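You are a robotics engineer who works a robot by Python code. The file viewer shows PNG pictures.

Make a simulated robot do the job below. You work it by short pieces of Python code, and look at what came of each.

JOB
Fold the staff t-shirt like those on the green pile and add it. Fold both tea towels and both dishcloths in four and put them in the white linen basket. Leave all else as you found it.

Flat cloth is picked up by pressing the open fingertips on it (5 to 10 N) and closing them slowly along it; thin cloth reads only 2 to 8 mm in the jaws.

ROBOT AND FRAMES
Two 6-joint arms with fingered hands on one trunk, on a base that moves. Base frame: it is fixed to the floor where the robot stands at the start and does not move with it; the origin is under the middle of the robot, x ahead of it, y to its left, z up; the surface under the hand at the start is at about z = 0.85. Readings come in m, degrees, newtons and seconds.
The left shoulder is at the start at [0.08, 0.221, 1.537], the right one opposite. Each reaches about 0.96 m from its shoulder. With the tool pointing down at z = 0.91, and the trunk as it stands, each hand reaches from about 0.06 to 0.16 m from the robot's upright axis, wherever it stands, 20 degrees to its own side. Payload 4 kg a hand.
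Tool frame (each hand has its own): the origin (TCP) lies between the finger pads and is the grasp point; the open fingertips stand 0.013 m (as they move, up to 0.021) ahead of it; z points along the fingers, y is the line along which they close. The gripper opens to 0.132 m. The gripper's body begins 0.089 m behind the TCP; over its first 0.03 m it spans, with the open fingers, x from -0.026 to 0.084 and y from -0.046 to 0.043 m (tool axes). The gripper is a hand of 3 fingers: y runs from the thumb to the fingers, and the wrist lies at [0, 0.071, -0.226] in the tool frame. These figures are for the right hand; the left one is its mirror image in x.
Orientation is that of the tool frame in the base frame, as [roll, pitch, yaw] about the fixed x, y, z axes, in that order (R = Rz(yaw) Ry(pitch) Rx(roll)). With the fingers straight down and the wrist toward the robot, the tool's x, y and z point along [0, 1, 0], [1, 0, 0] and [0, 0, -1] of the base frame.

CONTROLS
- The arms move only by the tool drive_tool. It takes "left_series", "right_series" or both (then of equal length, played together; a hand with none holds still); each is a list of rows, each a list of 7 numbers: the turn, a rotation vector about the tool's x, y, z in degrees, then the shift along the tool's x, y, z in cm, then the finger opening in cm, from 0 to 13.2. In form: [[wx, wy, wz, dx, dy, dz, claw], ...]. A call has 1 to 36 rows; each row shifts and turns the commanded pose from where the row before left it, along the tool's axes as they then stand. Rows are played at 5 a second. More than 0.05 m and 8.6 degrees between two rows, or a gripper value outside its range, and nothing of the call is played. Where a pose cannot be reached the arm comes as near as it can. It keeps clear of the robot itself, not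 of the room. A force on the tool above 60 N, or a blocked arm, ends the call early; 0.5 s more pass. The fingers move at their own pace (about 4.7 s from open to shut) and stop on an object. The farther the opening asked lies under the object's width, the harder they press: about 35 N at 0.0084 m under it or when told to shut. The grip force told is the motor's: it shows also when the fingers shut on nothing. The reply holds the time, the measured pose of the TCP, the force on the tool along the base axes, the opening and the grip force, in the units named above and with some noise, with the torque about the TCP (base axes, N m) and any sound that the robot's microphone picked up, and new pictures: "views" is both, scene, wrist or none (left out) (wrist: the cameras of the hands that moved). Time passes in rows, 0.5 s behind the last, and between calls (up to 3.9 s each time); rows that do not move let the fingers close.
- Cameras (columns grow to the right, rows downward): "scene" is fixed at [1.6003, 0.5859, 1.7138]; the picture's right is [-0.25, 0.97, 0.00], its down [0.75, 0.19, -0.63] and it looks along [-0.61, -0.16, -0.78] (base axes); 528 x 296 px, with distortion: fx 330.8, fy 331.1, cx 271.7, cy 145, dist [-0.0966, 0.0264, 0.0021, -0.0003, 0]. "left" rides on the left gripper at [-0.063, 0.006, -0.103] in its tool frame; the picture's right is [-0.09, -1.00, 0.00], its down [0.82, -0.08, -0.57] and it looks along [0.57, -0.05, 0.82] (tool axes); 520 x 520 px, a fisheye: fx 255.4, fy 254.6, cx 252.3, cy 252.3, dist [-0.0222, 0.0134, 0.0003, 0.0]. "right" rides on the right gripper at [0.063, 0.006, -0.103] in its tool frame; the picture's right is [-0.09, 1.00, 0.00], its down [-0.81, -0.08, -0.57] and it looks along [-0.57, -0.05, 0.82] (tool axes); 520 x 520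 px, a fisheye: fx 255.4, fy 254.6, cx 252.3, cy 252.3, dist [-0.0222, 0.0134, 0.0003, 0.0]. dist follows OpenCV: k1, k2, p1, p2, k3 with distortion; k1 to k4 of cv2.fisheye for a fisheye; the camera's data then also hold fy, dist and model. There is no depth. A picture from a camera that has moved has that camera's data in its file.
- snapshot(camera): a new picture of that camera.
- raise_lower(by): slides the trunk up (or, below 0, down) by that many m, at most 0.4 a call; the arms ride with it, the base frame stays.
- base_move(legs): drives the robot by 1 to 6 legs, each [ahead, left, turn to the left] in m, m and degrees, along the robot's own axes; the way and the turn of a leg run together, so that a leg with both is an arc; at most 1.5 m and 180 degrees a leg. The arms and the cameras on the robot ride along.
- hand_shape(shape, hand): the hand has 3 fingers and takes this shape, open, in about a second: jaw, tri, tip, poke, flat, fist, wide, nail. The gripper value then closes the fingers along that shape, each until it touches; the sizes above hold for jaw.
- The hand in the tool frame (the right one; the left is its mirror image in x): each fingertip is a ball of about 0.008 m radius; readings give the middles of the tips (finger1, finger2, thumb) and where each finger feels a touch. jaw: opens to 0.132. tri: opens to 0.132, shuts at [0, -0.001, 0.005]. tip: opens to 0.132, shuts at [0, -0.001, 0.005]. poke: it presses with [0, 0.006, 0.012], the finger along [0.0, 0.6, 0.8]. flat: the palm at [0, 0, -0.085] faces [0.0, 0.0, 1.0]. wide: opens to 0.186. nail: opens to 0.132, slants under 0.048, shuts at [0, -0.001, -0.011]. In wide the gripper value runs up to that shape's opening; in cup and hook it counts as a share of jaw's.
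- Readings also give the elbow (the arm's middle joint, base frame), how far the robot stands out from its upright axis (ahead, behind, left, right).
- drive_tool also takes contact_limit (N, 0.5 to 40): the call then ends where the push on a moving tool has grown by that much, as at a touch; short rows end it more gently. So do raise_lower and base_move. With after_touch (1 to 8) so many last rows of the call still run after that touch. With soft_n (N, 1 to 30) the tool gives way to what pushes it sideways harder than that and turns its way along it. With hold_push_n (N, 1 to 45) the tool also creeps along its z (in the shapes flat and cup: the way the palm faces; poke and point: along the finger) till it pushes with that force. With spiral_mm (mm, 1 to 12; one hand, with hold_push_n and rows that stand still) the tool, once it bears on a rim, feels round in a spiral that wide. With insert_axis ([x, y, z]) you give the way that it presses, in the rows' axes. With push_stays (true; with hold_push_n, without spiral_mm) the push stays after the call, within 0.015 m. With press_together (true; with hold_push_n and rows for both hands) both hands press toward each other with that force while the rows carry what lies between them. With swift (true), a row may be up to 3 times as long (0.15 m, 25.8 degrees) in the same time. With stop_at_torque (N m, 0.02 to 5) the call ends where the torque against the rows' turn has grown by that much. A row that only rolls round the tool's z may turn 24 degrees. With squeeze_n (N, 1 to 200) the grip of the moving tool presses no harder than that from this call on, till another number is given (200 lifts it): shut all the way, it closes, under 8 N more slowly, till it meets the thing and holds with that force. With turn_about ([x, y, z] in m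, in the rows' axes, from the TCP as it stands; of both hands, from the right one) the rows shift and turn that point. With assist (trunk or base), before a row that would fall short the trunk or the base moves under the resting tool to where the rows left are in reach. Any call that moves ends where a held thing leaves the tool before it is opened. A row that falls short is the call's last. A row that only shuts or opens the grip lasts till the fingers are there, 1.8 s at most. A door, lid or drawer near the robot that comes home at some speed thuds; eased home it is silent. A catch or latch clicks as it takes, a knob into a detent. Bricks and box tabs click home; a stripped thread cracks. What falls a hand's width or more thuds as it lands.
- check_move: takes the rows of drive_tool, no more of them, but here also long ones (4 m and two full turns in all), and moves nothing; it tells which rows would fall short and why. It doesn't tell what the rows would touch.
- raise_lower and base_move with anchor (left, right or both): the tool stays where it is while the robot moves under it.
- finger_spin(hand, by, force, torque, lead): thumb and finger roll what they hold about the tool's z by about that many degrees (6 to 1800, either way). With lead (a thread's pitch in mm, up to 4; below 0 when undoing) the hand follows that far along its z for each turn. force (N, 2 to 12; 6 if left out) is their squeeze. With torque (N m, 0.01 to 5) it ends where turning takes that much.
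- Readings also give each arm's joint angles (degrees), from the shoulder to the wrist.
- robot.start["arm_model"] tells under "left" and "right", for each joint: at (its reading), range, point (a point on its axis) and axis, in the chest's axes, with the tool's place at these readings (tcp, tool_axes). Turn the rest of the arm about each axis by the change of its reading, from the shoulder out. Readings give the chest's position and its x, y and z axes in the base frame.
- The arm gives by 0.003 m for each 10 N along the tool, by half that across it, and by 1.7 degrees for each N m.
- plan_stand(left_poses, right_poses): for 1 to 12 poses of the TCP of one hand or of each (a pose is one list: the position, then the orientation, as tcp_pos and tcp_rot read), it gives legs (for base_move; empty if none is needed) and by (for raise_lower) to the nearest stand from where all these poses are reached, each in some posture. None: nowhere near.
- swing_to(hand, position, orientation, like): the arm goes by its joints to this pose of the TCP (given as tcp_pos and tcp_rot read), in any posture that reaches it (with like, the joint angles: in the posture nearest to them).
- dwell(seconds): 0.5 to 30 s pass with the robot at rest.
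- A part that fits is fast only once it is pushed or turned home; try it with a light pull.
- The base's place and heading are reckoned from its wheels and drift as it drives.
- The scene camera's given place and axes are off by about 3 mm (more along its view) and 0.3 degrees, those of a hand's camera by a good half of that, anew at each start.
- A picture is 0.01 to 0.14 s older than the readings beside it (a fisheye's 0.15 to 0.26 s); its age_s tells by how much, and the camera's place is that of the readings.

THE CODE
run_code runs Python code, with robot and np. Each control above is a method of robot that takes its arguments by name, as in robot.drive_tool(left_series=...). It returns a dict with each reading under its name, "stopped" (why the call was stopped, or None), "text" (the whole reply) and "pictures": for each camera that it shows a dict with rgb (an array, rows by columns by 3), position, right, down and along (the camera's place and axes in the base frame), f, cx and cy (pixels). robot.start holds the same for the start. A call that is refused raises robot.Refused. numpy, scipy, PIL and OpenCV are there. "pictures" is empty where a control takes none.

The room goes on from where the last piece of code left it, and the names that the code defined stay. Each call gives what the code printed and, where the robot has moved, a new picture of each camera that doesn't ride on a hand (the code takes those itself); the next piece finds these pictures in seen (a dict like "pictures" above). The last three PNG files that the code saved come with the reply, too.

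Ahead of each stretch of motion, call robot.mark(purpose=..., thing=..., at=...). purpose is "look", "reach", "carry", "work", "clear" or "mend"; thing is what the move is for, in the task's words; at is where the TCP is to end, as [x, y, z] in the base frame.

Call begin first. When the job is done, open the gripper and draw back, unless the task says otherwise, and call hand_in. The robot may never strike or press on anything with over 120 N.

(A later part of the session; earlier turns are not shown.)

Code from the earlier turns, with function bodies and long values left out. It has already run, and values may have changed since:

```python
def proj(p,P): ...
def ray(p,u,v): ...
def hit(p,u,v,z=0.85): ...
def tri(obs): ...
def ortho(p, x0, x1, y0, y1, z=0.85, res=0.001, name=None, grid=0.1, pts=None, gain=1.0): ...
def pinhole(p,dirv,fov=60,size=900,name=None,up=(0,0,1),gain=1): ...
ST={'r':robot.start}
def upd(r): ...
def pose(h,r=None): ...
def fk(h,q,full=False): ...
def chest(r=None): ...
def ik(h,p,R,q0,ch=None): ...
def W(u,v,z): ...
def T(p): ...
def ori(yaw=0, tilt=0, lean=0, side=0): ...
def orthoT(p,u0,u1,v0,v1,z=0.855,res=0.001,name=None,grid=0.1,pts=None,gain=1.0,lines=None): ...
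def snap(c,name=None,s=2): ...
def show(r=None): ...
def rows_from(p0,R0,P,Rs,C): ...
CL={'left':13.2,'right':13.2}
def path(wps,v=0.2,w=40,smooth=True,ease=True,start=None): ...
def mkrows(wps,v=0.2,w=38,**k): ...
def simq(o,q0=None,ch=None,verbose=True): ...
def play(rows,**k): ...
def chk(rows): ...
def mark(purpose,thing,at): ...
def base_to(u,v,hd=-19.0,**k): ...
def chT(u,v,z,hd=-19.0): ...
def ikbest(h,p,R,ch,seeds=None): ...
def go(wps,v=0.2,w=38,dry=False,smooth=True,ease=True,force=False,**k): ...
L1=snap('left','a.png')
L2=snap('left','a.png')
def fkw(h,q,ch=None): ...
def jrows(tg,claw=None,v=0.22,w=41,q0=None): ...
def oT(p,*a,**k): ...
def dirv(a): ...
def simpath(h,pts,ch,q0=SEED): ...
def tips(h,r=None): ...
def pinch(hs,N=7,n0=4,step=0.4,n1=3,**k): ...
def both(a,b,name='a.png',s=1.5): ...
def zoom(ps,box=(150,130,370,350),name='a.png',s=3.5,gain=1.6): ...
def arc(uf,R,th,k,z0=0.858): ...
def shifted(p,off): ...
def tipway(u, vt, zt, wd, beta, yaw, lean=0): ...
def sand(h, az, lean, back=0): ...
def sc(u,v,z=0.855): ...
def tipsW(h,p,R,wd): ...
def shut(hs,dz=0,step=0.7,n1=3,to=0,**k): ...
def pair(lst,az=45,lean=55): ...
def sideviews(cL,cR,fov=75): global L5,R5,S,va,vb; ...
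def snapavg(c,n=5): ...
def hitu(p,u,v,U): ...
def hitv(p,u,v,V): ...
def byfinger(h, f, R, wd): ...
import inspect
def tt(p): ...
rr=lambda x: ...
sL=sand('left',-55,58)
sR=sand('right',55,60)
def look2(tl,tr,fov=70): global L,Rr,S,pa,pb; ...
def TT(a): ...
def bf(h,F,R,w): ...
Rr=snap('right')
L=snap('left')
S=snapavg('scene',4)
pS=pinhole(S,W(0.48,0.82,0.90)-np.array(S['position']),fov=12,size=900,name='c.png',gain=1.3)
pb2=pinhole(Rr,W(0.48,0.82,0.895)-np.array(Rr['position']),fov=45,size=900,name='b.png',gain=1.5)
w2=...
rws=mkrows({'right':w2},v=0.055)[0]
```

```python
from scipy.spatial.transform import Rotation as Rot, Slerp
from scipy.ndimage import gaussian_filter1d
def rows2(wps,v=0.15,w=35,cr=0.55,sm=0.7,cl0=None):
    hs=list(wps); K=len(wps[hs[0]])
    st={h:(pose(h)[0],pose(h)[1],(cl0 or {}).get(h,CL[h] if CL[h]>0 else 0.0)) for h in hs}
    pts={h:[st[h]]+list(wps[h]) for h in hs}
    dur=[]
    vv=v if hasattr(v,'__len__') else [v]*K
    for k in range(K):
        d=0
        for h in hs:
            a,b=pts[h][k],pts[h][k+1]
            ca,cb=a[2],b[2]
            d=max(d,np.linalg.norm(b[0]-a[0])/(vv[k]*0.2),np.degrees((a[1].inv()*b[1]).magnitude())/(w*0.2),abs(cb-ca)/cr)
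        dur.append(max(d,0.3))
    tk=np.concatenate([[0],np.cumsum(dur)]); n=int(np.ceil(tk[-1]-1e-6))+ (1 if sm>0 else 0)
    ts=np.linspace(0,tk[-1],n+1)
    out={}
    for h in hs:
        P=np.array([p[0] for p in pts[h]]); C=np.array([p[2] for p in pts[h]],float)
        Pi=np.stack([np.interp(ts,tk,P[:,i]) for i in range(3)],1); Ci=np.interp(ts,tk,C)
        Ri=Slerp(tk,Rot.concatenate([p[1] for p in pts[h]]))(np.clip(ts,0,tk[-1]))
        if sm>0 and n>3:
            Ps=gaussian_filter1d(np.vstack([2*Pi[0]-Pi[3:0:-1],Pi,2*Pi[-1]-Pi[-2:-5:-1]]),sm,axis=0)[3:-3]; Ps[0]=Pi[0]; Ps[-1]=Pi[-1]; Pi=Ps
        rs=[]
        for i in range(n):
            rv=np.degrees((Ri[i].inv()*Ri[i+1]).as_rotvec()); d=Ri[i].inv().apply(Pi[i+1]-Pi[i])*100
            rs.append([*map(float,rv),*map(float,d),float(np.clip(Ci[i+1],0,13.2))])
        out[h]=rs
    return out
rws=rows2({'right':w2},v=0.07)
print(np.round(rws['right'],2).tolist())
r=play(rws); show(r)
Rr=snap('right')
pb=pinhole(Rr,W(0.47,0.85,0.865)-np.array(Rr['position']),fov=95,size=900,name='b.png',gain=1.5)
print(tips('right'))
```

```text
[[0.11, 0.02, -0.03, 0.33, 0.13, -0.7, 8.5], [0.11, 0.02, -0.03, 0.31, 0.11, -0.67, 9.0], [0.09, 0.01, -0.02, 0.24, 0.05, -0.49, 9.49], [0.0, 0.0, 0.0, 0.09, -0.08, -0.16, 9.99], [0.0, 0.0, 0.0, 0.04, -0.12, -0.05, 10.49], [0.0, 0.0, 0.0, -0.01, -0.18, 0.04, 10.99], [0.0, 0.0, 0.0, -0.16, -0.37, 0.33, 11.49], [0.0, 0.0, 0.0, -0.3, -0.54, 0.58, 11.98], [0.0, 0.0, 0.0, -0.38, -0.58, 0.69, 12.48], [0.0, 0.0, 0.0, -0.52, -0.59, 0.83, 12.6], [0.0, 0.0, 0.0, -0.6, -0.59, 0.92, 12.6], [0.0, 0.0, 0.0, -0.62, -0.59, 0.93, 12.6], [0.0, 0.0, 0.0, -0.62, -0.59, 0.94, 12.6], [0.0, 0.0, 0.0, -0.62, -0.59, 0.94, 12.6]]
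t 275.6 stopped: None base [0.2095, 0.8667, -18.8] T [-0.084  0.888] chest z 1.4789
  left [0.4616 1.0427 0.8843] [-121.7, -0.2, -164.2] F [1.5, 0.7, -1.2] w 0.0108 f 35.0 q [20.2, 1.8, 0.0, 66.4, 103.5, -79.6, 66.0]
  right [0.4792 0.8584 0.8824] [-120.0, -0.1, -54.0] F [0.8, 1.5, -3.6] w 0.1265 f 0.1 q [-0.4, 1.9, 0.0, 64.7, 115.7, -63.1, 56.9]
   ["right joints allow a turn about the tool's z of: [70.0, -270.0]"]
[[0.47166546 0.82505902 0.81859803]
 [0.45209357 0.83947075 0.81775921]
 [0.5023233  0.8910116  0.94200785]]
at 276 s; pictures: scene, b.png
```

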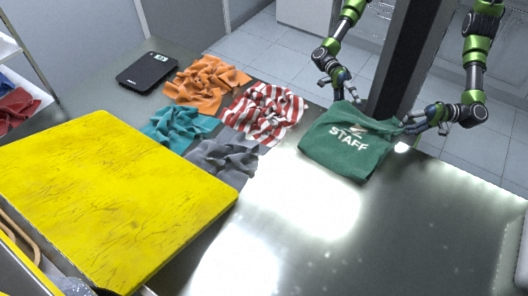

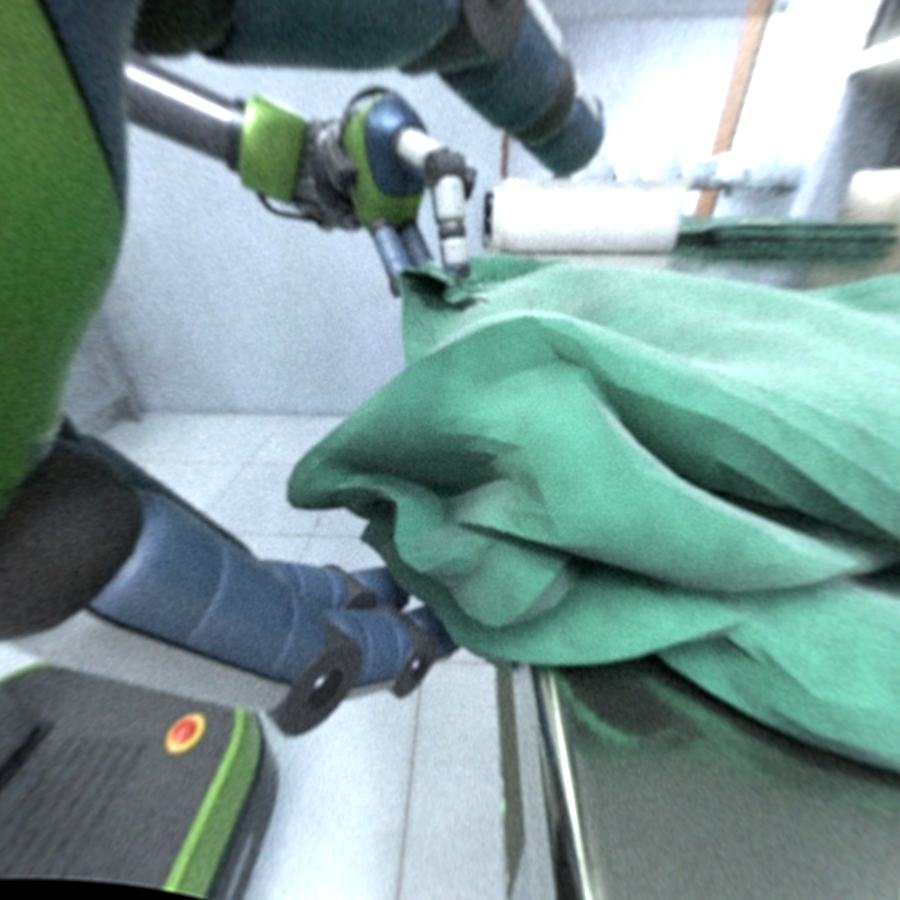

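```python
w3=[byfinger('right',(0.463,0.836,0.856),sR,8.0),byfinger('right',(0.463,0.837,0.868),sR,3.0),byfinger('right',(0.463,0.837,0.868),sR,1.4)]
mark('reach','staff t-shirt',w3[-1][0])
rws=rows2({'right':w3},v=0.07,sm=0)
rws['right']+= [[0,0,0,0,0,0,0.6],[0,0,0,0,0,0,0],[0,0,0,0,0,0,0]]
r=play(rws); show(r)
Rr=snap('right')
pb=pinhole(Rr,W(0.47,0.85,0.865)-np.array(Rr['position']),fov=75,size=900,name='b.png',gain=1.5)
L=snap('left')
pa=pinhole(L,W(0.48,1.04,0.855)-np.array(L['position']),fov=80,size=900,name='a.png',gain=1.5)
print(tips('right'))
```

```text
t 280.8 stopped: None base [0.2095, 0.8667, -18.8] T [-0.084  0.888] chest z 1.4789
  left [0.4615 1.0426 0.8843] [-121.7, -0.2, -164.2] F [1.8, 0.2, -1.5] w 0.0108 f 35.1 q [20.2, 1.8, 0.0, 66.4, 103.5, -79.6, 66.0]
  right [0.4645 0.8402 0.8843] [-120.0, -0.1, -54.0] F [0.6, 1.3, -3.4] w 0.0187 f 34.8 q [2.7, -0.6, 0.0, 67.9, 113.6, -65.4, 59.0]
   ['left_mean force: [1.61, 0.51, -1.04]', 'right_mean force: [0.37, 1.62, -3.32]', "right joints allow a turn about the tool's z of: [70.0, -270.0]"]
[[0.47269301 0.83150888 0.87357717]
 [0.45308571 0.84482276 0.87234658]
 [0.46781653 0.84448053 0.89351698]]
at 282 s; pictures: scene, b.png, a.png
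```

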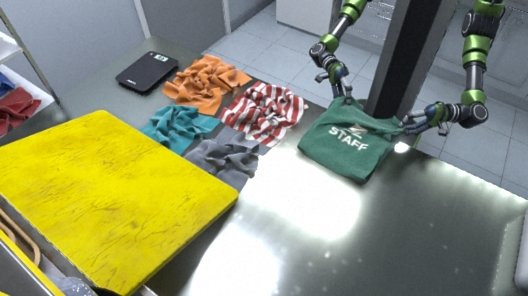

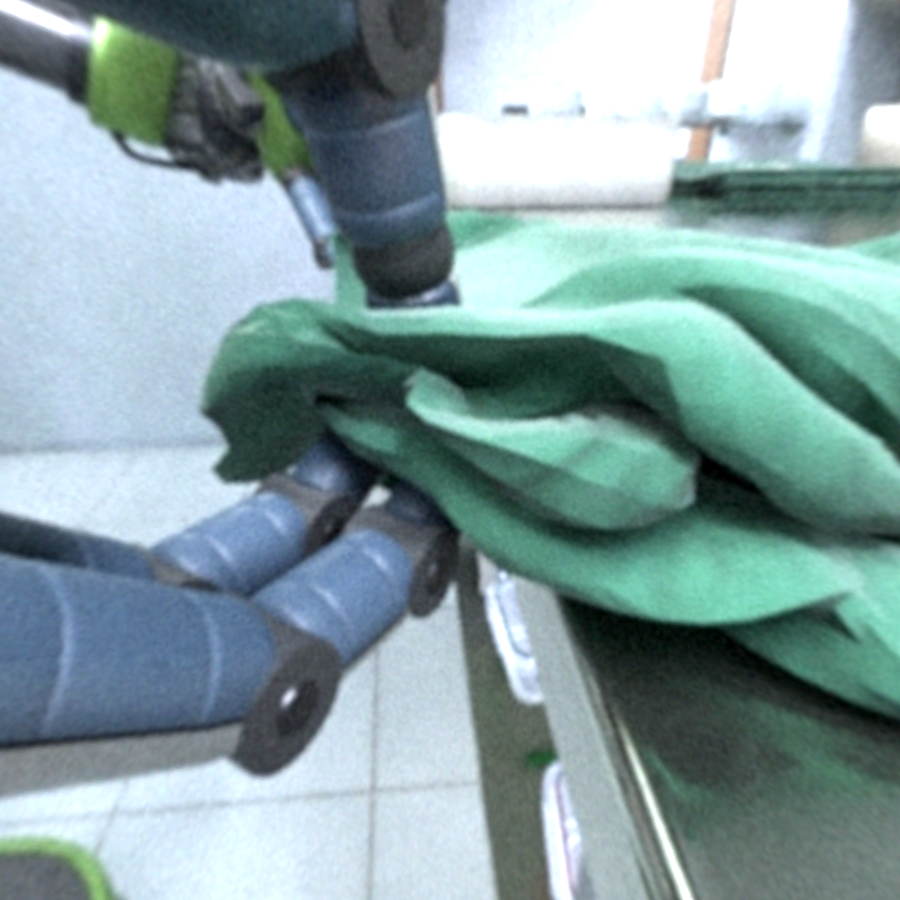

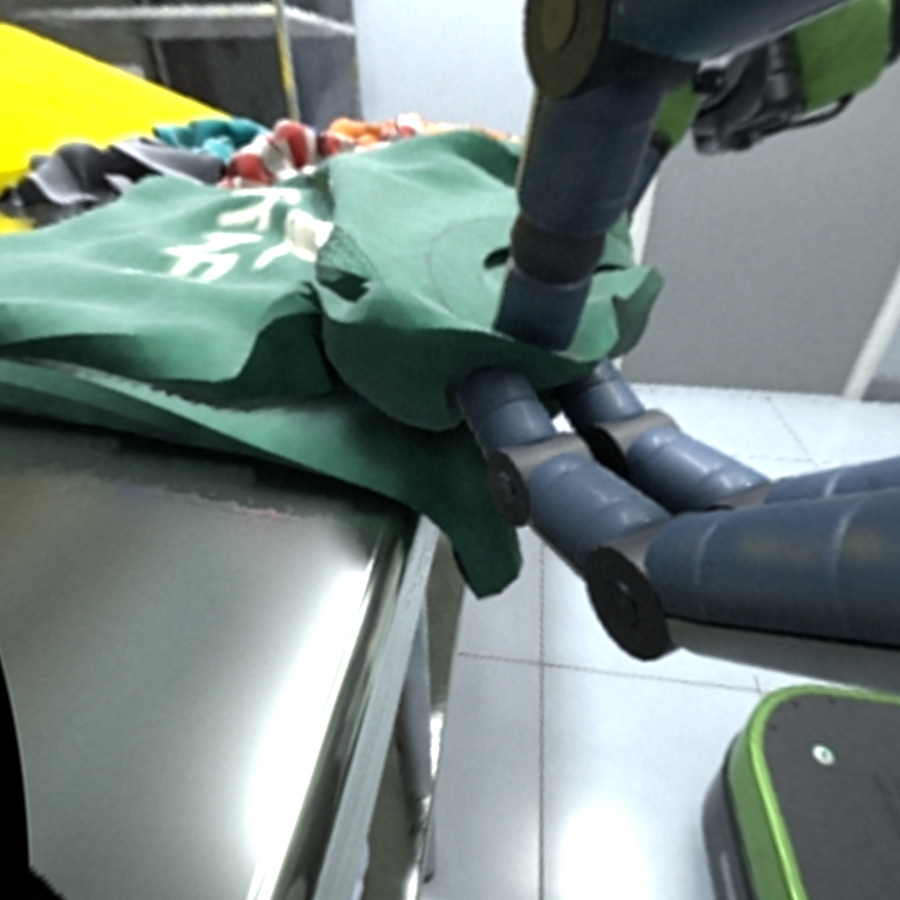

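```python
w4=[byfinger('left',(0.460,1.050,0.875),sL,2.8),byfinger('left',(0.452,1.088,0.869),sL,5.0),byfinger('left',(0.452,1.100,0.842),sL,8.0),
    byfinger('left',(0.457,1.096,0.804),sL,12.0),byfinger('left',(0.4645,1.040,0.803),sL,12.4)]
mark('reach','staff t-shirt',w4[-1][0])
rws=rows2({'left':w4},v=0.08,cl0={'left':1.1})
print(len(rws['left']), chk(rws)['text'][:60])
r=play(rws); show(r)
L=snap('left')
pa=pinhole(L,W(0.47,1.02,0.86)-np.array(L['position']),fov=95,size=900,name='a.png',gain=1.5)
print(tips('left'))
```

```text
every row is in reach
left fingertips at the last pose, as now bent (base frame): [[0.798, 0.805, 0.858], [0.775, 0.799, 0.857], [0.788, 0.798, 0.87]]
25 every row is in reach
left fingertips at the last pose, as n
t 287.7 stopped: None base [0.2095, 0.8667, -18.8] T [-0.084  0.888] chest z 1.4789
  left [0.4838 1.0127 0.8646] [-122.3, 0.3, -164.1] F [1.5, 1.4, -1.4] w 0.1229 f 0.1 q [14.5, 5.6, 0.0, 58.5, 106.4, -75.4, 60.3]
  right [0.4644 0.84   0.8843] [-120.0, -0.1, -54.0] F [0.5, 1.3, -3.2] w 0.0187 f 35.0 q [2.7, -0.6, 0.0, 68.0, 113.6, -65.4, 59.0]
   ["left joints allow a turn about the tool's z of: [260.0, -70.0]"]
[[0.47503099 1.04760163 0.80264841]
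 [0.45456411 1.03359502 0.8025409 ]
 [0.50757761 0.97887452 0.92270049]]
at 288 s; pictures: scene, a.png
```

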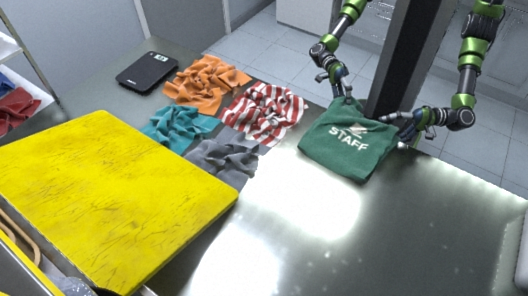

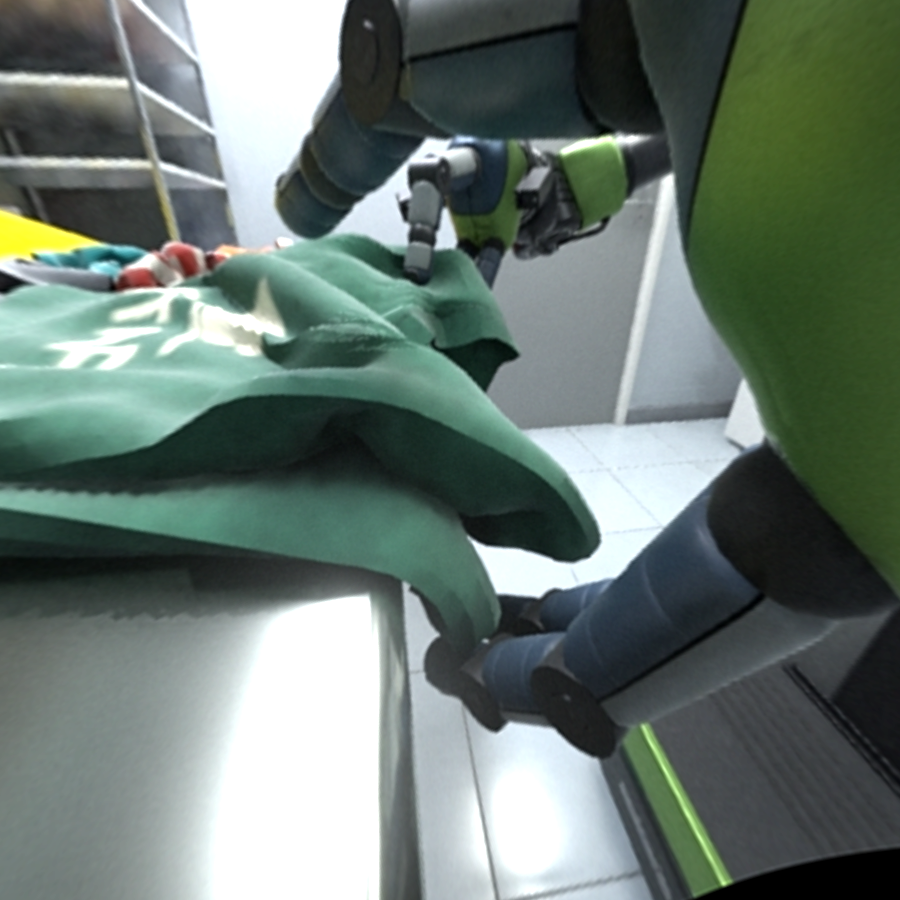

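```python
S=snapavg('scene',4)
pS=pinhole(S,W(0.48,1.03,0.87)-np.array(S['position']),fov=12,size=900,name='c.png',gain=1.3)
Rr=snap('right')
pb=pinhole(Rr,W(0.46,1.03,0.865)-np.array(Rr['position']),fov=35,size=900,name='b.png',gain=1.5)
for V in (1.03,1.045,1.06): print(V,[rr(hitv(pa,x,y,V)) for x,y in [(597,545),(530,445),(400,392),(270,392),(150,447),(470,650),(403,583)]])
```

```text
1.03 [[0.425, 1.03, 0.829], [0.45, 1.03, 0.865], [0.483, 1.03, 0.882], [0.512, 1.03, 0.883], [0.54, 1.03, 0.871], [0.464, 1.03, 0.786], [0.486, 1.03, 0.821]]
1.045 [[0.435, 1.045, 0.843], [0.456, 1.045, 0.873], [0.483, 1.045, 0.887], [0.507, 1.045, 0.888], [0.531, 1.045, 0.878], [0.468, 1.045, 0.807], [0.485, 1.045, 0.837]]
1.06 [[0.445, 1.06, 0.857], [0.461, 1.06, 0.882], [0.483, 1.06, 0.892], [0.503, 1.06, 0.893], [0.522, 1.06, 0.886], [0.471, 1.06, 0.828], [0.485, 1.06, 0.852]]
at 288 s; pictures: c.png, b.png
```

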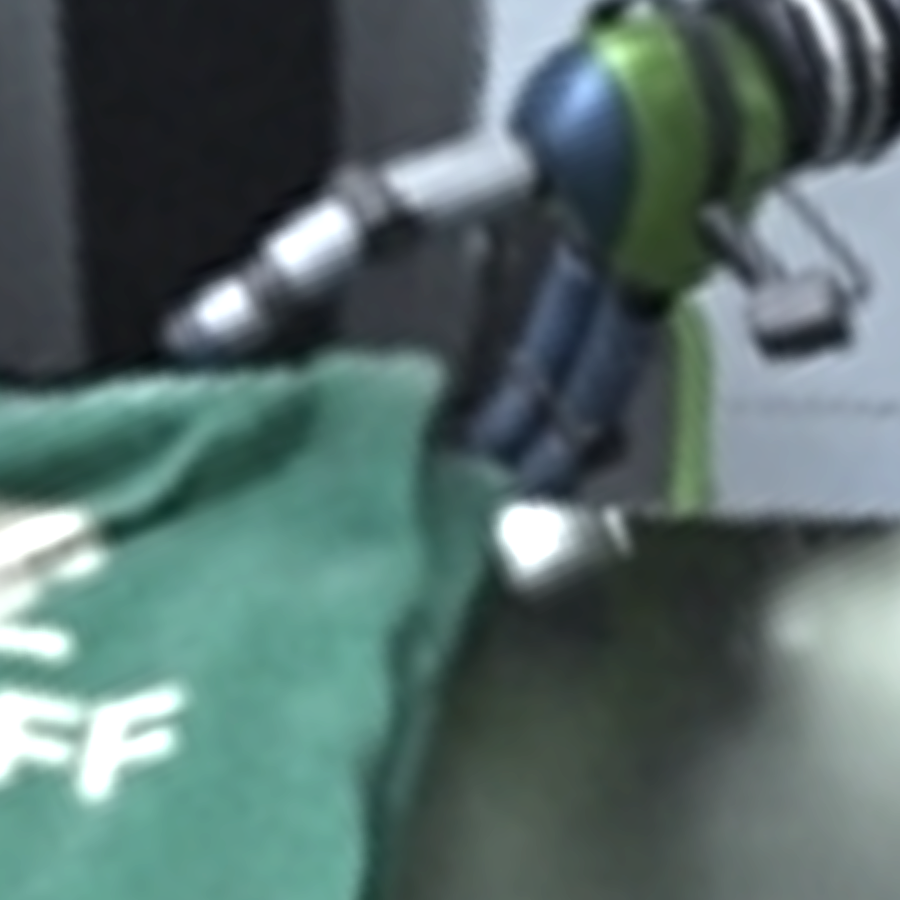

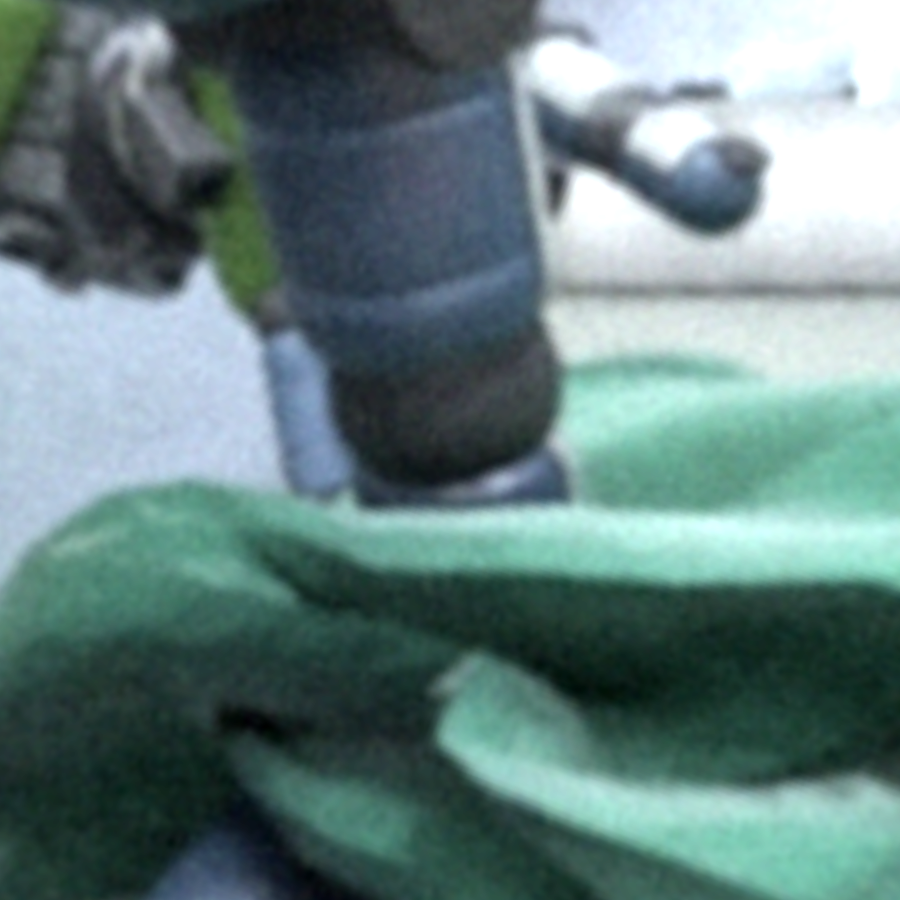

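```python
w5=[byfinger('left',(0.4645,1.023,0.808),sL,11.6),byfinger('left',(0.464,1.021,0.856),sL,7.0),byfinger('left',(0.464,1.020,0.868),sL,2.8),byfinger('left',(0.464,1.020,0.868),sL,1.4)]
mark('reach','staff t-shirt',w5[-1][0])
rws=rows2({'left':w5},v=0.06,sm=0)
rws['left']+= [[0,0,0,0,0,0,0.6],[0,0,0,0,0,0,0],[0,0,0,0,0,0,0]]
r=play(rws); show(r)
L=snap('left')
pa=pinhole(L,W(0.47,1.01,0.87)-np.array(L['position']),fov=75,size=900,name='a.png',gain=1.5)
print(tips('left'))
```

```text
t 293.0 stopped: None base [0.2095, 0.8667, -18.8] T [-0.084  0.888] chest z 1.4789
  left [0.4661 1.0162 0.883 ] [-121.8, -0.3, -164.1] F [1.7, 0.6, -1.7] w 0.013 f 35.2 q [15.9, 1.3, 0.0, 66.8, 105.2, -75.7, 65.1]
  right [0.4645 0.8401 0.8843] [-120.0, -0.1, -54.0] F [0.2, 1.1, -3.2] w 0.0187 f 35.2 q [2.7, -0.6, 0.0, 67.9, 113.6, -65.4, 59.0]
   ['left_mean force: [1.74, 0.56, -1.39]', 'right_mean force: [0.11, 1.29, -3.39]', "left joints allow a turn about the tool's z of: [260.0, -70.0]"]
[[0.4741178  1.02566948 0.87173227]
 [0.45358354 1.01210522 0.87142424]
 [0.46690603 1.01431474 0.88870195]]
at 293 s; pictures: scene, a.png
```

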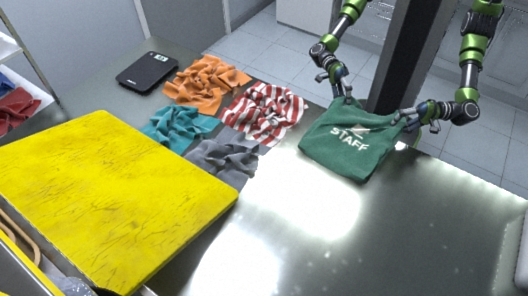

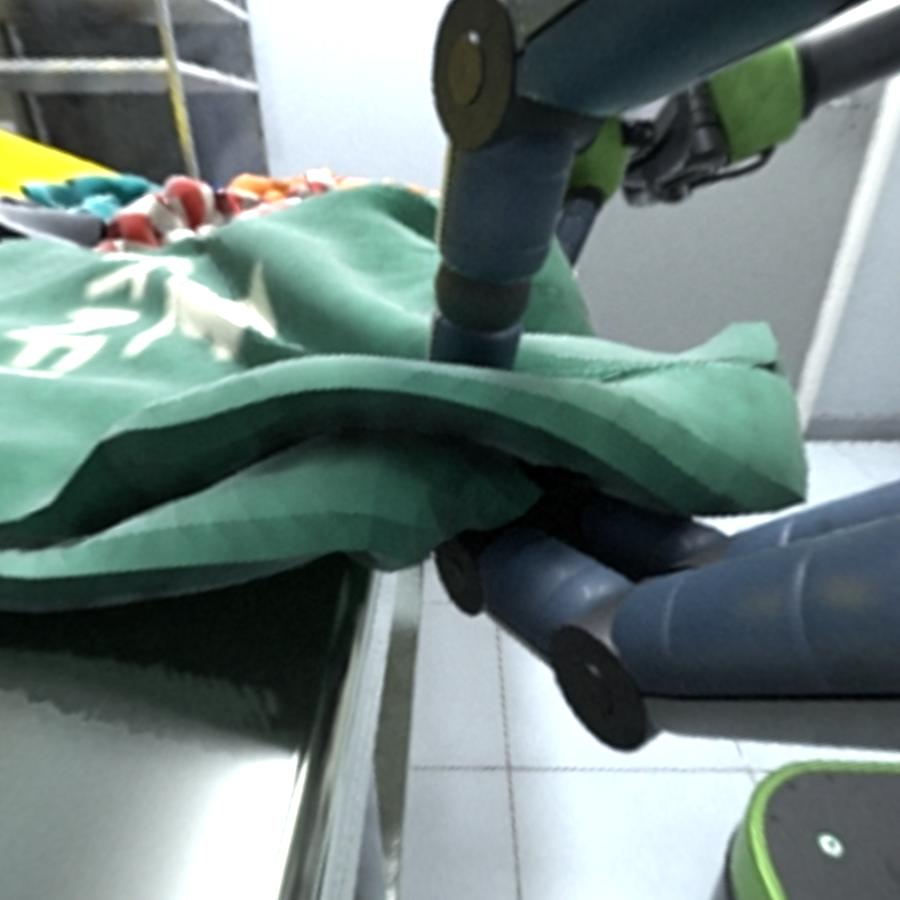

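```python
wp={'left':[(W(0.472,1.018,0.92),sand('left',-54,57),0),(W(0.51,1.021,1.01),sand('left',-50,52),0)],
    'right':[(W(0.471,0.839,0.92),sand('right',54,59),0),(W(0.51,0.837,1.01),sand('right',50,52),0)]}
mark('carry','staff t-shirt',W(0.51,0.93,1.01))
r=go(wp,v=0.13)
look2((0.55,1.0,0.95),(0.55,0.85,0.95),95)
pS=pinhole(S,W(0.6,0.92,0.93)-np.array(S['position']),fov=25,size=900,name='c.png',gain=1.2)
```

```text
t 295.1 stopped: None base [0.2095, 0.8667, -18.8] T [-0.084  0.888] chest z 1.4789
  left [0.5096 1.0212 1.0108] [-127.8, -0.1, -158.6] F [1.6, 0.8, -2.2] w 0.013 f 34.5 q [12.5, -1.0, 0.0, 95.8, 89.9, -61.9, 94.3]
  right [0.5101 0.8374 1.0103] [-127.8, -0.1, -59.1] F [0.4, 1.5, -3.7] w 0.0182 f 35.1 q [-0.2, -2.0, 0.0, 96.7, 88.9, -49.8, 94.2]
   ["left joints allow a turn about the tool's z of: [110.0, -50.0]", "right joints allow a turn about the tool's z of: [40.0, -300.0]"]
at 296 s; pictures: scene, a.png, b.png, c.png
```

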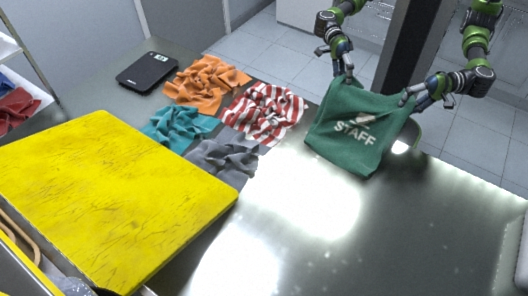

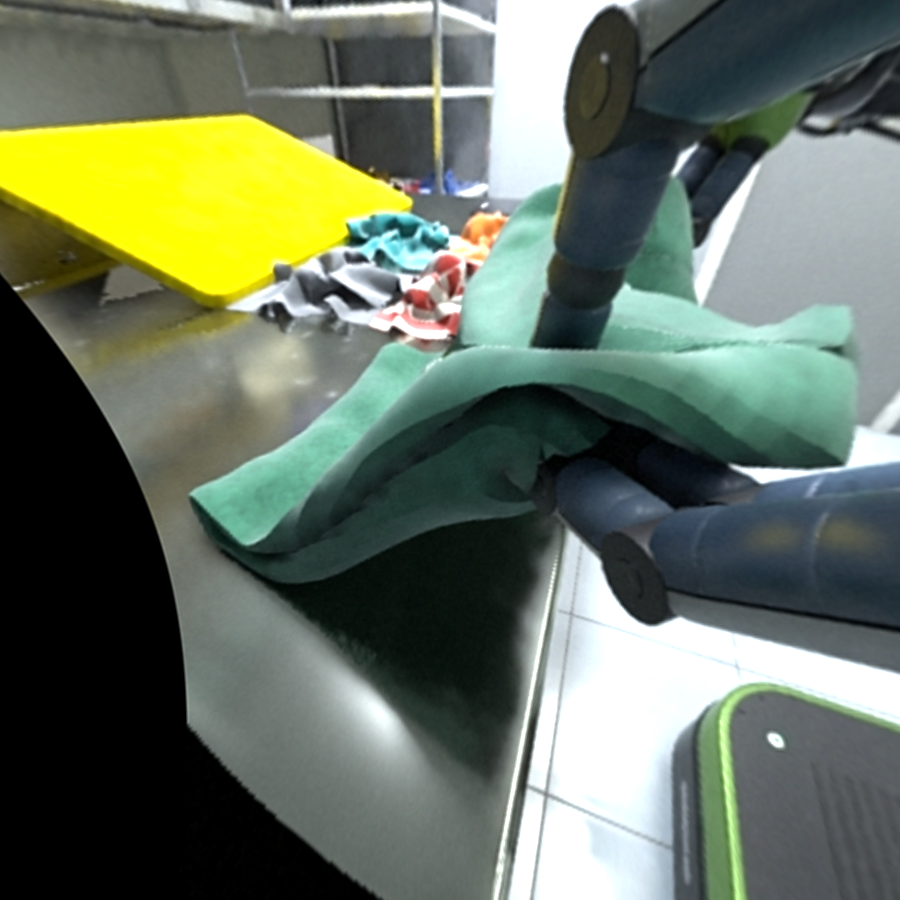

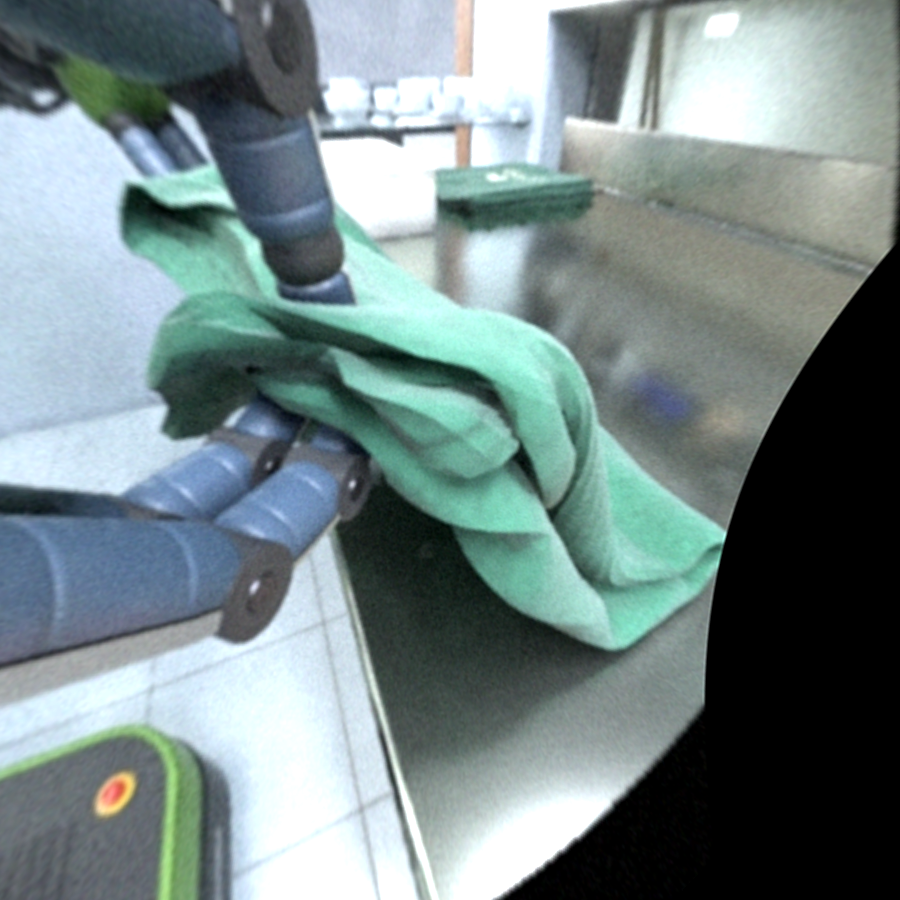

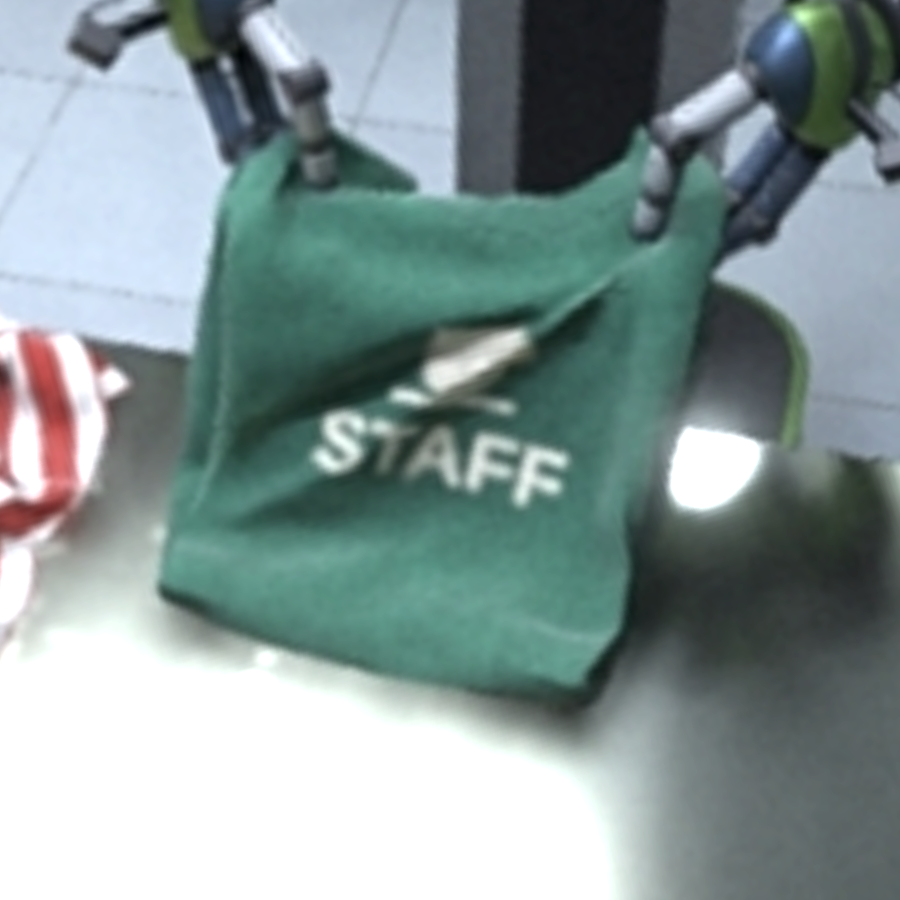

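```python
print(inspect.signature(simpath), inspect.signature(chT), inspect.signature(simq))
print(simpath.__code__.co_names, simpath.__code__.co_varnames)
q0={h:np.array(ST['r'][h+'_joints'] if h+'_joints' in ST['r'] else 0) for h in ('left','right')}
print([k for k in ST['r'].keys()])
```

```text
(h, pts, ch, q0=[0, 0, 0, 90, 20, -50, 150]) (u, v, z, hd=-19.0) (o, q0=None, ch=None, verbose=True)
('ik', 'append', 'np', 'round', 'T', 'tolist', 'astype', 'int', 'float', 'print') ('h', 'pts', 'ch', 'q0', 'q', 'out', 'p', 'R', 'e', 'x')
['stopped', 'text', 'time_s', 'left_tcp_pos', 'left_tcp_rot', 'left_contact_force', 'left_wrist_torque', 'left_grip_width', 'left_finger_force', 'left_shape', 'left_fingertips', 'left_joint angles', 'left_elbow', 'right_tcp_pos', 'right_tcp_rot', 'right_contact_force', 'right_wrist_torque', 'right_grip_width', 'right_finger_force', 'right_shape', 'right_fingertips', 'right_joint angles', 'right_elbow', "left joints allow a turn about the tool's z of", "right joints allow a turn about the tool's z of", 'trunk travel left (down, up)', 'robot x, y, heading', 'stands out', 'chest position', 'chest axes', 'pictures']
at 296 s; pictures: none, as the robot has not moved
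```

```python
qR=ST['r']['right_joint angles']; print(qR, ST['r']['trunk travel left (down, up)'], ST['r']['stands out'], ST['r']['chest position'])
print('lift')
o=simpath('right',[(W(0.55,0.81,1.12),sand('right',47,53)),(W(0.60,0.80,1.22),sand('right',45,58)),(W(0.62,0.796,1.31),sand('right',42,62))],chT(-0.084,0.888,1.479),qR)
for cz in (1.479,1.42,1.36):
    print('cz',cz)
    pts=[(W(0.914,1.62,1.31),sand('right',42,62)),(W(1.05,1.62,1.27),sand('right',36,62)),(W(1.15,1.62,1.22),sand('right',30,62)),(W(1.175,1.62,1.19),sand('right',30,62)),(W(1.11,1.62,1.11),sand('right',36,58)),(W(1.0,1.62,1.0),sand('right',48,52)),(W(0.89,1.62,0.93),sand('right',62,50))]
    o=simpath('right',pts,chT(0.21,1.712,cz),[0,0,0,100,70,-45,110])
```

```text
[-0.2, -2.0, 0.0, 96.7, 88.9, -49.8, 94.2] [-0.731, 0.109] [0.61, 0.29, 0.36, 0.29] [0.213, 0.8665, 1.4789]
lift
   right [0.55, 0.81, 1.12] [3, 6, 0, 105, 76, -52, 115] 0.0
   right [0.6, 0.8, 1.22] [4, 16, 0, 106, 73, -51, 125] 0.0
   right [0.62, 0.796, 1.31] [3, 23, 0, 110, 66, -50, 137] 0.0
cz 1.479
   right [0.914, 1.62, 1.31] [3, 23, 0, 110, 66, -50, 137] 0.0
   right [1.05, 1.62, 1.27] [1, 36, 0, 79, 76, -37, 117] 0.0
   right [1.15, 1.62, 1.22] [-1, 52, 0, 41, 109, -30, 75] 0.0
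   right [1.175, 1.62, 1.19] [-1, 64, 0, 12, 131, -37, 48] 0.0097
   right [1.11, 1.62, 1.11] [1, 63, 0, 2, 127, -49, 47] 0.0054
   right [1.0, 1.62, 1.0] [5, 54, 0, 2, 114, -64, 50] 0.0186
   right [0.89, 1.62, 0.93] [8, 47, 0, 2, 103, -80, 49] 0.0237
cz 1.42
   right [0.914, 1.62, 1.31] [3, 29, 0, 112, 60, -54, 146] 0.0
   right [1.05, 1.62, 1.27] [1, 40, 0, 83, 67, -40, 128] 0.0
   right [1.15, 1.62, 1.22] [-1, 53, 0, 50, 92, -28, 94] 0.0
   right [1.175, 1.62, 1.19] [-1, 61, 0, 28, 115, -31, 68] 0.0
   right [1.11, 1.62, 1.11] [1, 46, 0, 47, 99, -37, 85] 0.0
   right [1.0, 1.62, 1.0] [4, 31, 0, 59, 92, -52, 89] 0.0
   right [0.89, 1.62, 0.93] [7, 21, 0, 65, 92, -69, 86] 0.0
cz 1.36
   right [0.914, 1.62, 1.31] [3, 36, 0, 113, 55, -58, 155] 0.0
   right [1.05, 1.62, 1.27] [1, 45, 0, 85, 59, -43, 138] 0.0
   right [1.15, 1.62, 1.22] [-1, 55, 0, 55, 78, -29, 111] 0.0
   right [1.175, 1.62, 1.19] [-1, 61, 0, 39, 97, -28, 89] 0.0
   right [1.11, 1.62, 1.11] [1, 46, 0, 56, 86, -36, 101] 0.0
   right [1.0, 1.62, 1.0] [4, 31, 0, 69, 84, -52, 102] 0.0
   right [0.89, 1.62, 0.93] [7, 20, 0, 76, 88, -69, 97] 0.0
at 296 s; pictures: none, as the robot has not moved
```

```python
wp={'left':[(W(0.57,1.010,1.12),sand('left',-47,52),0),(W(0.63,0.995,1.22),sand('left',-44,55),0),(W(0.67,0.981,1.33),sand('left',-40,60),0)],
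    'right':[(W(0.57,0.825,1.12),sand('right',47,52),0),(W(0.63,0.809,1.22),sand('right',44,55),0),(W(0.67,0.795,1.33),sand('right',40,60),0)]}
mark('carry','staff t-shirt',W(0.67,0.888,1.33))
r=go(wp,v=0.2)
look2((0.70,0.92,1.18),(0.70,0.86,1.18),100)
pS=pinhole(S,W(0.69,0.89,1.17)-np.array(S['position']),fov=40,size=900,name='c.png',gain=1.2)
```

```text
t 298.9 stopped: None base [0.2095, 0.8667, -18.8] T [-0.084  0.888] chest z 1.4789
  left [0.6701 0.9792 1.3294] [-119.9, 0.3, -149.3] F [1.8, 0.5, -3.0] w 0.013 f 35.2 q [2.4, 30.0, 0.0, 103.9, 60.8, -49.9, 139.8]
  right [0.6713 0.7953 1.3296] [-120.3, 0.0, -69.0] F [0.3, 1.9, -4.3] w 0.018 f 35.3 q [2.2, 30.3, 0.0, 103.6, 60.1, -50.0, 140.6]
   ["left joints allow a turn about the tool's z of: [110.0, -20.0]", "right joints allow a turn about the tool's z of: [20.0, -110.0]"]
at 300 s; pictures: scene, a.png, b.png, c.png
```

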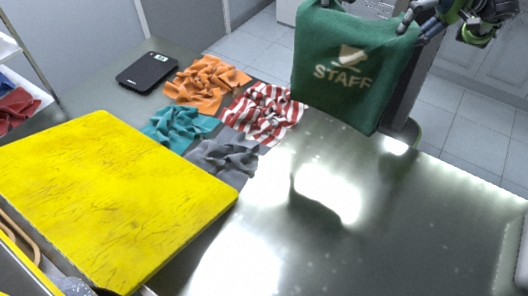

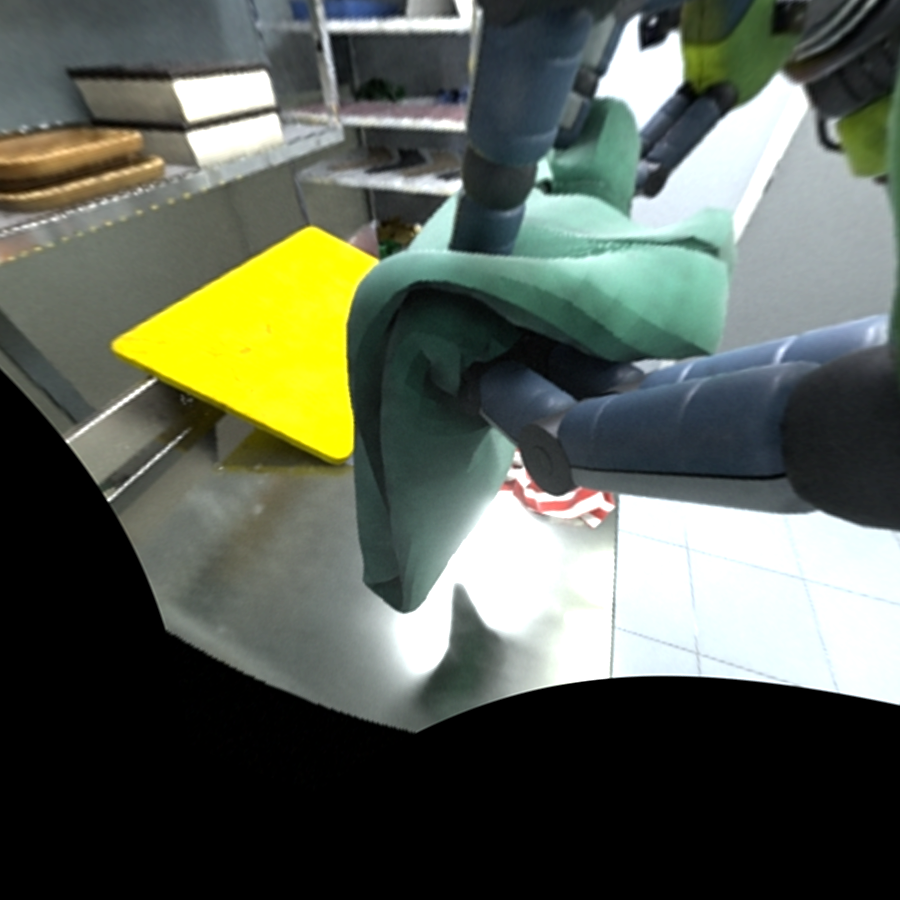

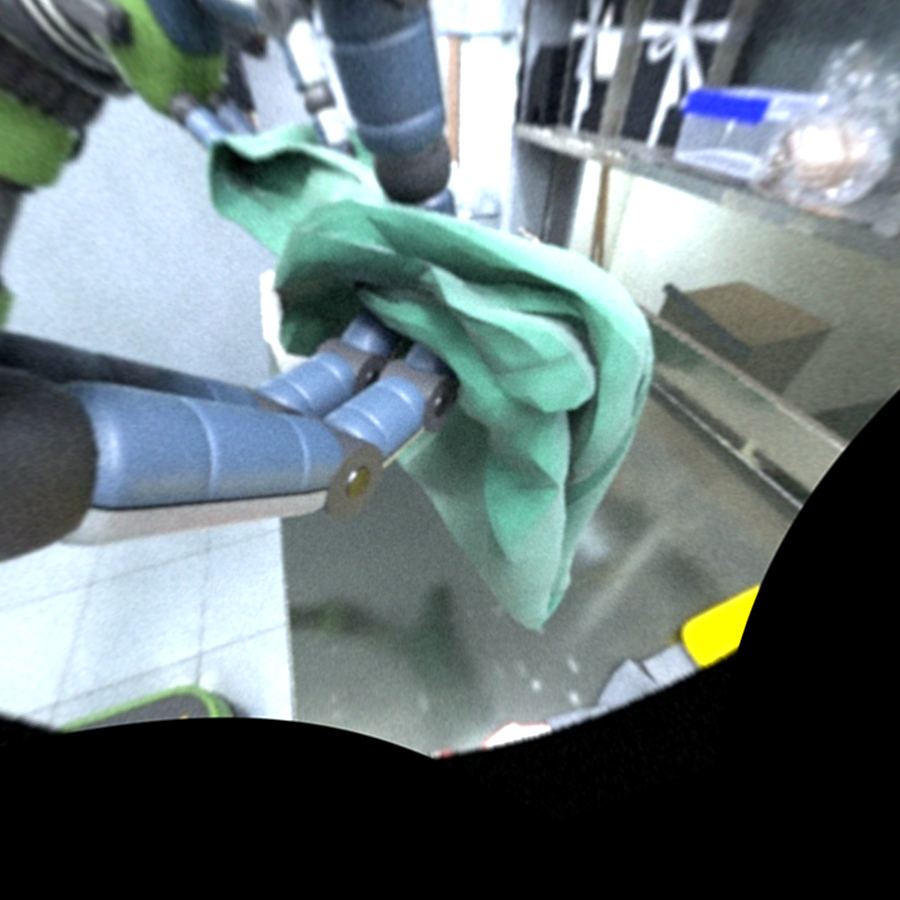

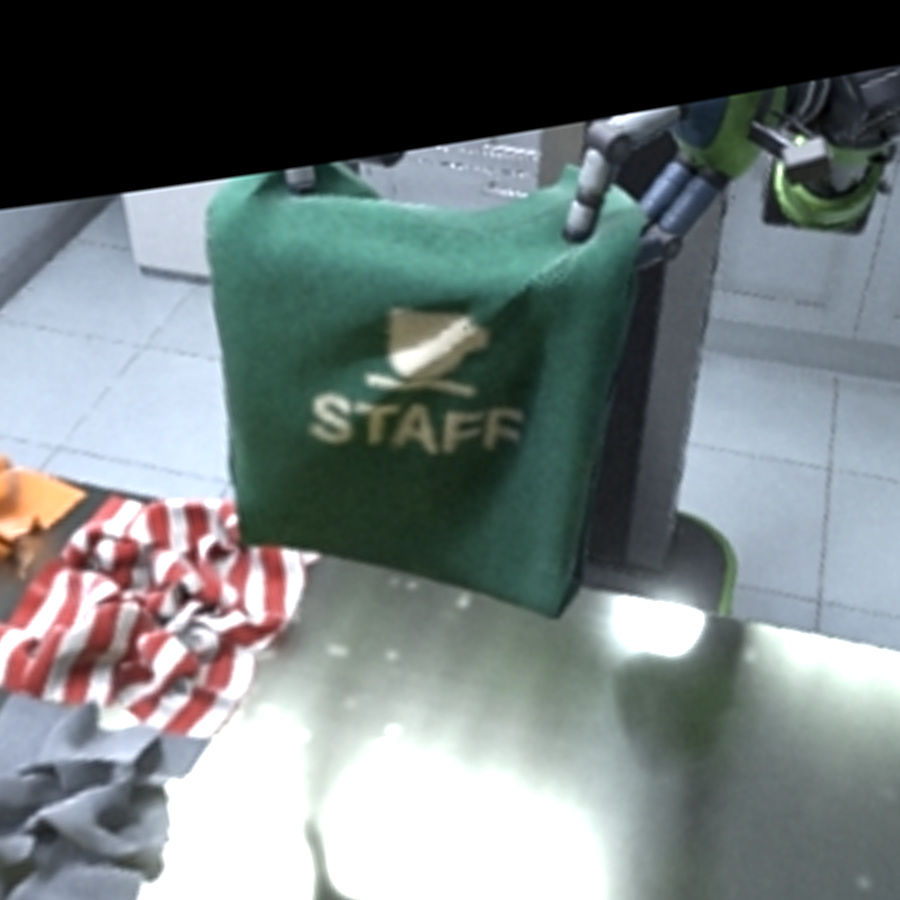

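```python
for obs in ([(pS,558,616),(pa,366,583)],[(pS,580,590),(pa,403,610)],[(pS,558,616),(pa,403,610)],[(pS,243,541),(pb,540,630)],[(pS,243,541),(pb,570,575)]):
    p,e=tri(obs); print(tt(p),e)
for U in (0.69,0.71): print(U,[rr(hitu(pS,x,y,U)) for x,y in [(558,616),(243,541),(210,215),(640,225),(400,580)]])
```

```text
[0.744 0.988 1.084] [array([7.3, 3.8]), array([ 3.7, -6.7])]
[0.709 0.996 1.078] [array([6.4, 3.2]), array([ 3.1, -6.3])]
[0.715 0.986 1.052] [array([10.,  5.]), array([ 4.5, -9.2])]
[0.734 0.749 1.087] [array([ 5.6, -1.1]), array([4.9, 3.9])]
[0.763 0.767 1.118] [array([ 7.9, -1.6]), array([7.1, 4.9])]
0.69 [[0.69, 0.974, 1.028], [0.69, 0.72, 1.037], [0.69, 0.73, 1.327], [0.69, 1.003, 1.363], [0.69, 0.85, 1.031]]
0.71 [[0.71, 0.977, 1.05], [0.71, 0.731, 1.059], [0.71, 0.741, 1.34], [0.71, 1.005, 1.374], [0.71, 0.857, 1.053]]
at 300 s; pictures: none, as the robot has not moved
```

```python
cams={k:v for k,v in globals().items() if isinstance(v,dict) and 'rgb' in v and 'position' in v and v.get('model','')!='pinhole' }
for k,v in cams.items():
    print(k,v['rgb'].shape,tt(v['position']),np.round(T(v['along']),2),v.get('model'))
```

```text
S0 (296, 528, 3) [1.322 1.075 1.714] [-0.53 -0.35 -0.78] radial
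L0 (520, 520, 3) [0.596 0.371 1.099] [ 0.14  0.65 -0.74] fisheye
R0 (520, 520, 3) [0.665 0.028 1.06 ] [ 0.13 -0.56 -0.82] fisheye
v1 (1000, 1000, 3) [0.535 0.393 1.305] [ 0.28  0.92 -0.28] radial
v2 (1000, 1000, 3) [0.431 1.395 1.133] [ 0.14 -0.33 -0.93] radial
L1 (520, 520, 3) [0.535 0.393 1.305] [ 0.44  0.83 -0.36] fisheye
R1 (520, 520, 3) [0.655 0.038 1.141] [ 0.67 -0.38 -0.64] fisheye
L2 (520, 520, 3) [0.64  1.318 1.305] [ 0.68  0.64 -0.36] fisheye
R2 (520, 520, 3) [0.638 0.943 1.142] [ 0.51 -0.57 -0.64] fisheye
v3 (1000, 1000, 3) [0.535 0.393 1.305] [ 0.33  0.9  -0.29] radial
L3 (520, 520, 3) [0.431 1.395 1.133] [-0.2  -0.54 -0.82] fisheye
R3 (520, 520, 3) [0.44  0.781 1.132] [-0.19  0.54 -0.82] fisheye
S3 (296, 528, 3) [1.322 1.075 1.714] [-0.53 -0.35 -0.78] radial
L4 (520, 520, 3) [0.568 1.391 0.994] [-0.14 -0.55 -0.82] fisheye
R4 (520, 520, 3) [0.682 0.772 0.992] [-0.29  0.5  -0.82] fisheye
L5 (520, 520, 3) [0.48  0.951 0.991] [ 0.04 -0.47 -0.88] fisheye
R5 (520, 520, 3) [0.534 0.725 1.108] [ 0.03  0.89 -0.46] fisheye
S (296, 528, 3) [1.322 1.075 1.714] [-0.53 -0.35 -0.78] radial
L6 (520, 520, 3) [1.007 1.308 1.072] [-0.16 -0.55 -0.82] fisheye
R6 (520, 520, 3) [0.911 0.693 1.06 ] [-0.26  0.52 -0.82] fisheye
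va (780, 780, 3) [0.48  0.951 0.991] [ 0.08 -0.48 -0.88] radial
vb (780, 780, 3) [0.534 0.725 1.108] [-0.12  0.6  -0.79] radial
vc (900, 900, 3) [1.322 1.075 1.714] [-0.66 -0.17 -0.73] radial
vcs (800, 800, 3) [1.338 1.084 1.714] [-0.61  0.16 -0.78] radial
vb0 (780, 780, 3) [0.362 0.589 0.906] [ 0.55  0.83 -0.1 ] radial
Ra (520, 520, 3) [0.512 0.765 0.989] [-0.15  0.11 -0.98] fisheye
L (520, 520, 3) [0.641 1.085 1.376] [ 0.19 -0.91 -0.36] fisheye
Rr (520, 520, 3) [0.641 0.688 1.375] [ 0.19  0.91 -0.37] fisheye
pb (900, 900, 3) [0.641 0.688 1.375] [ 0.22  0.64 -0.73] radial
pa (900, 900, 3) [0.641 1.085 1.376] [ 0.22 -0.63 -0.74] radial
pS (900, 900, 3) [1.322 1.075 1.714] [-0.74 -0.22 -0.64] radial
pb2 (900, 900, 3) [0.467 0.683 0.91 ] [ 0.1   0.99 -0.11] radial
at 300 s; pictures: none, as the robot has not moved
```

```python
qa=pinhole(L2,W(0.7,2.0,1.1)-np.array(L2['position']),fov=95,size=1000,name='a.png',gain=1.1)
qb=pinhole(L1,W(0.7,2.0,1.1)-np.array(L1['position']),fov=55,size=1000,name='b.png',gain=1.1)
```

```text
at 300 s; pictures: a.png, b.png
```

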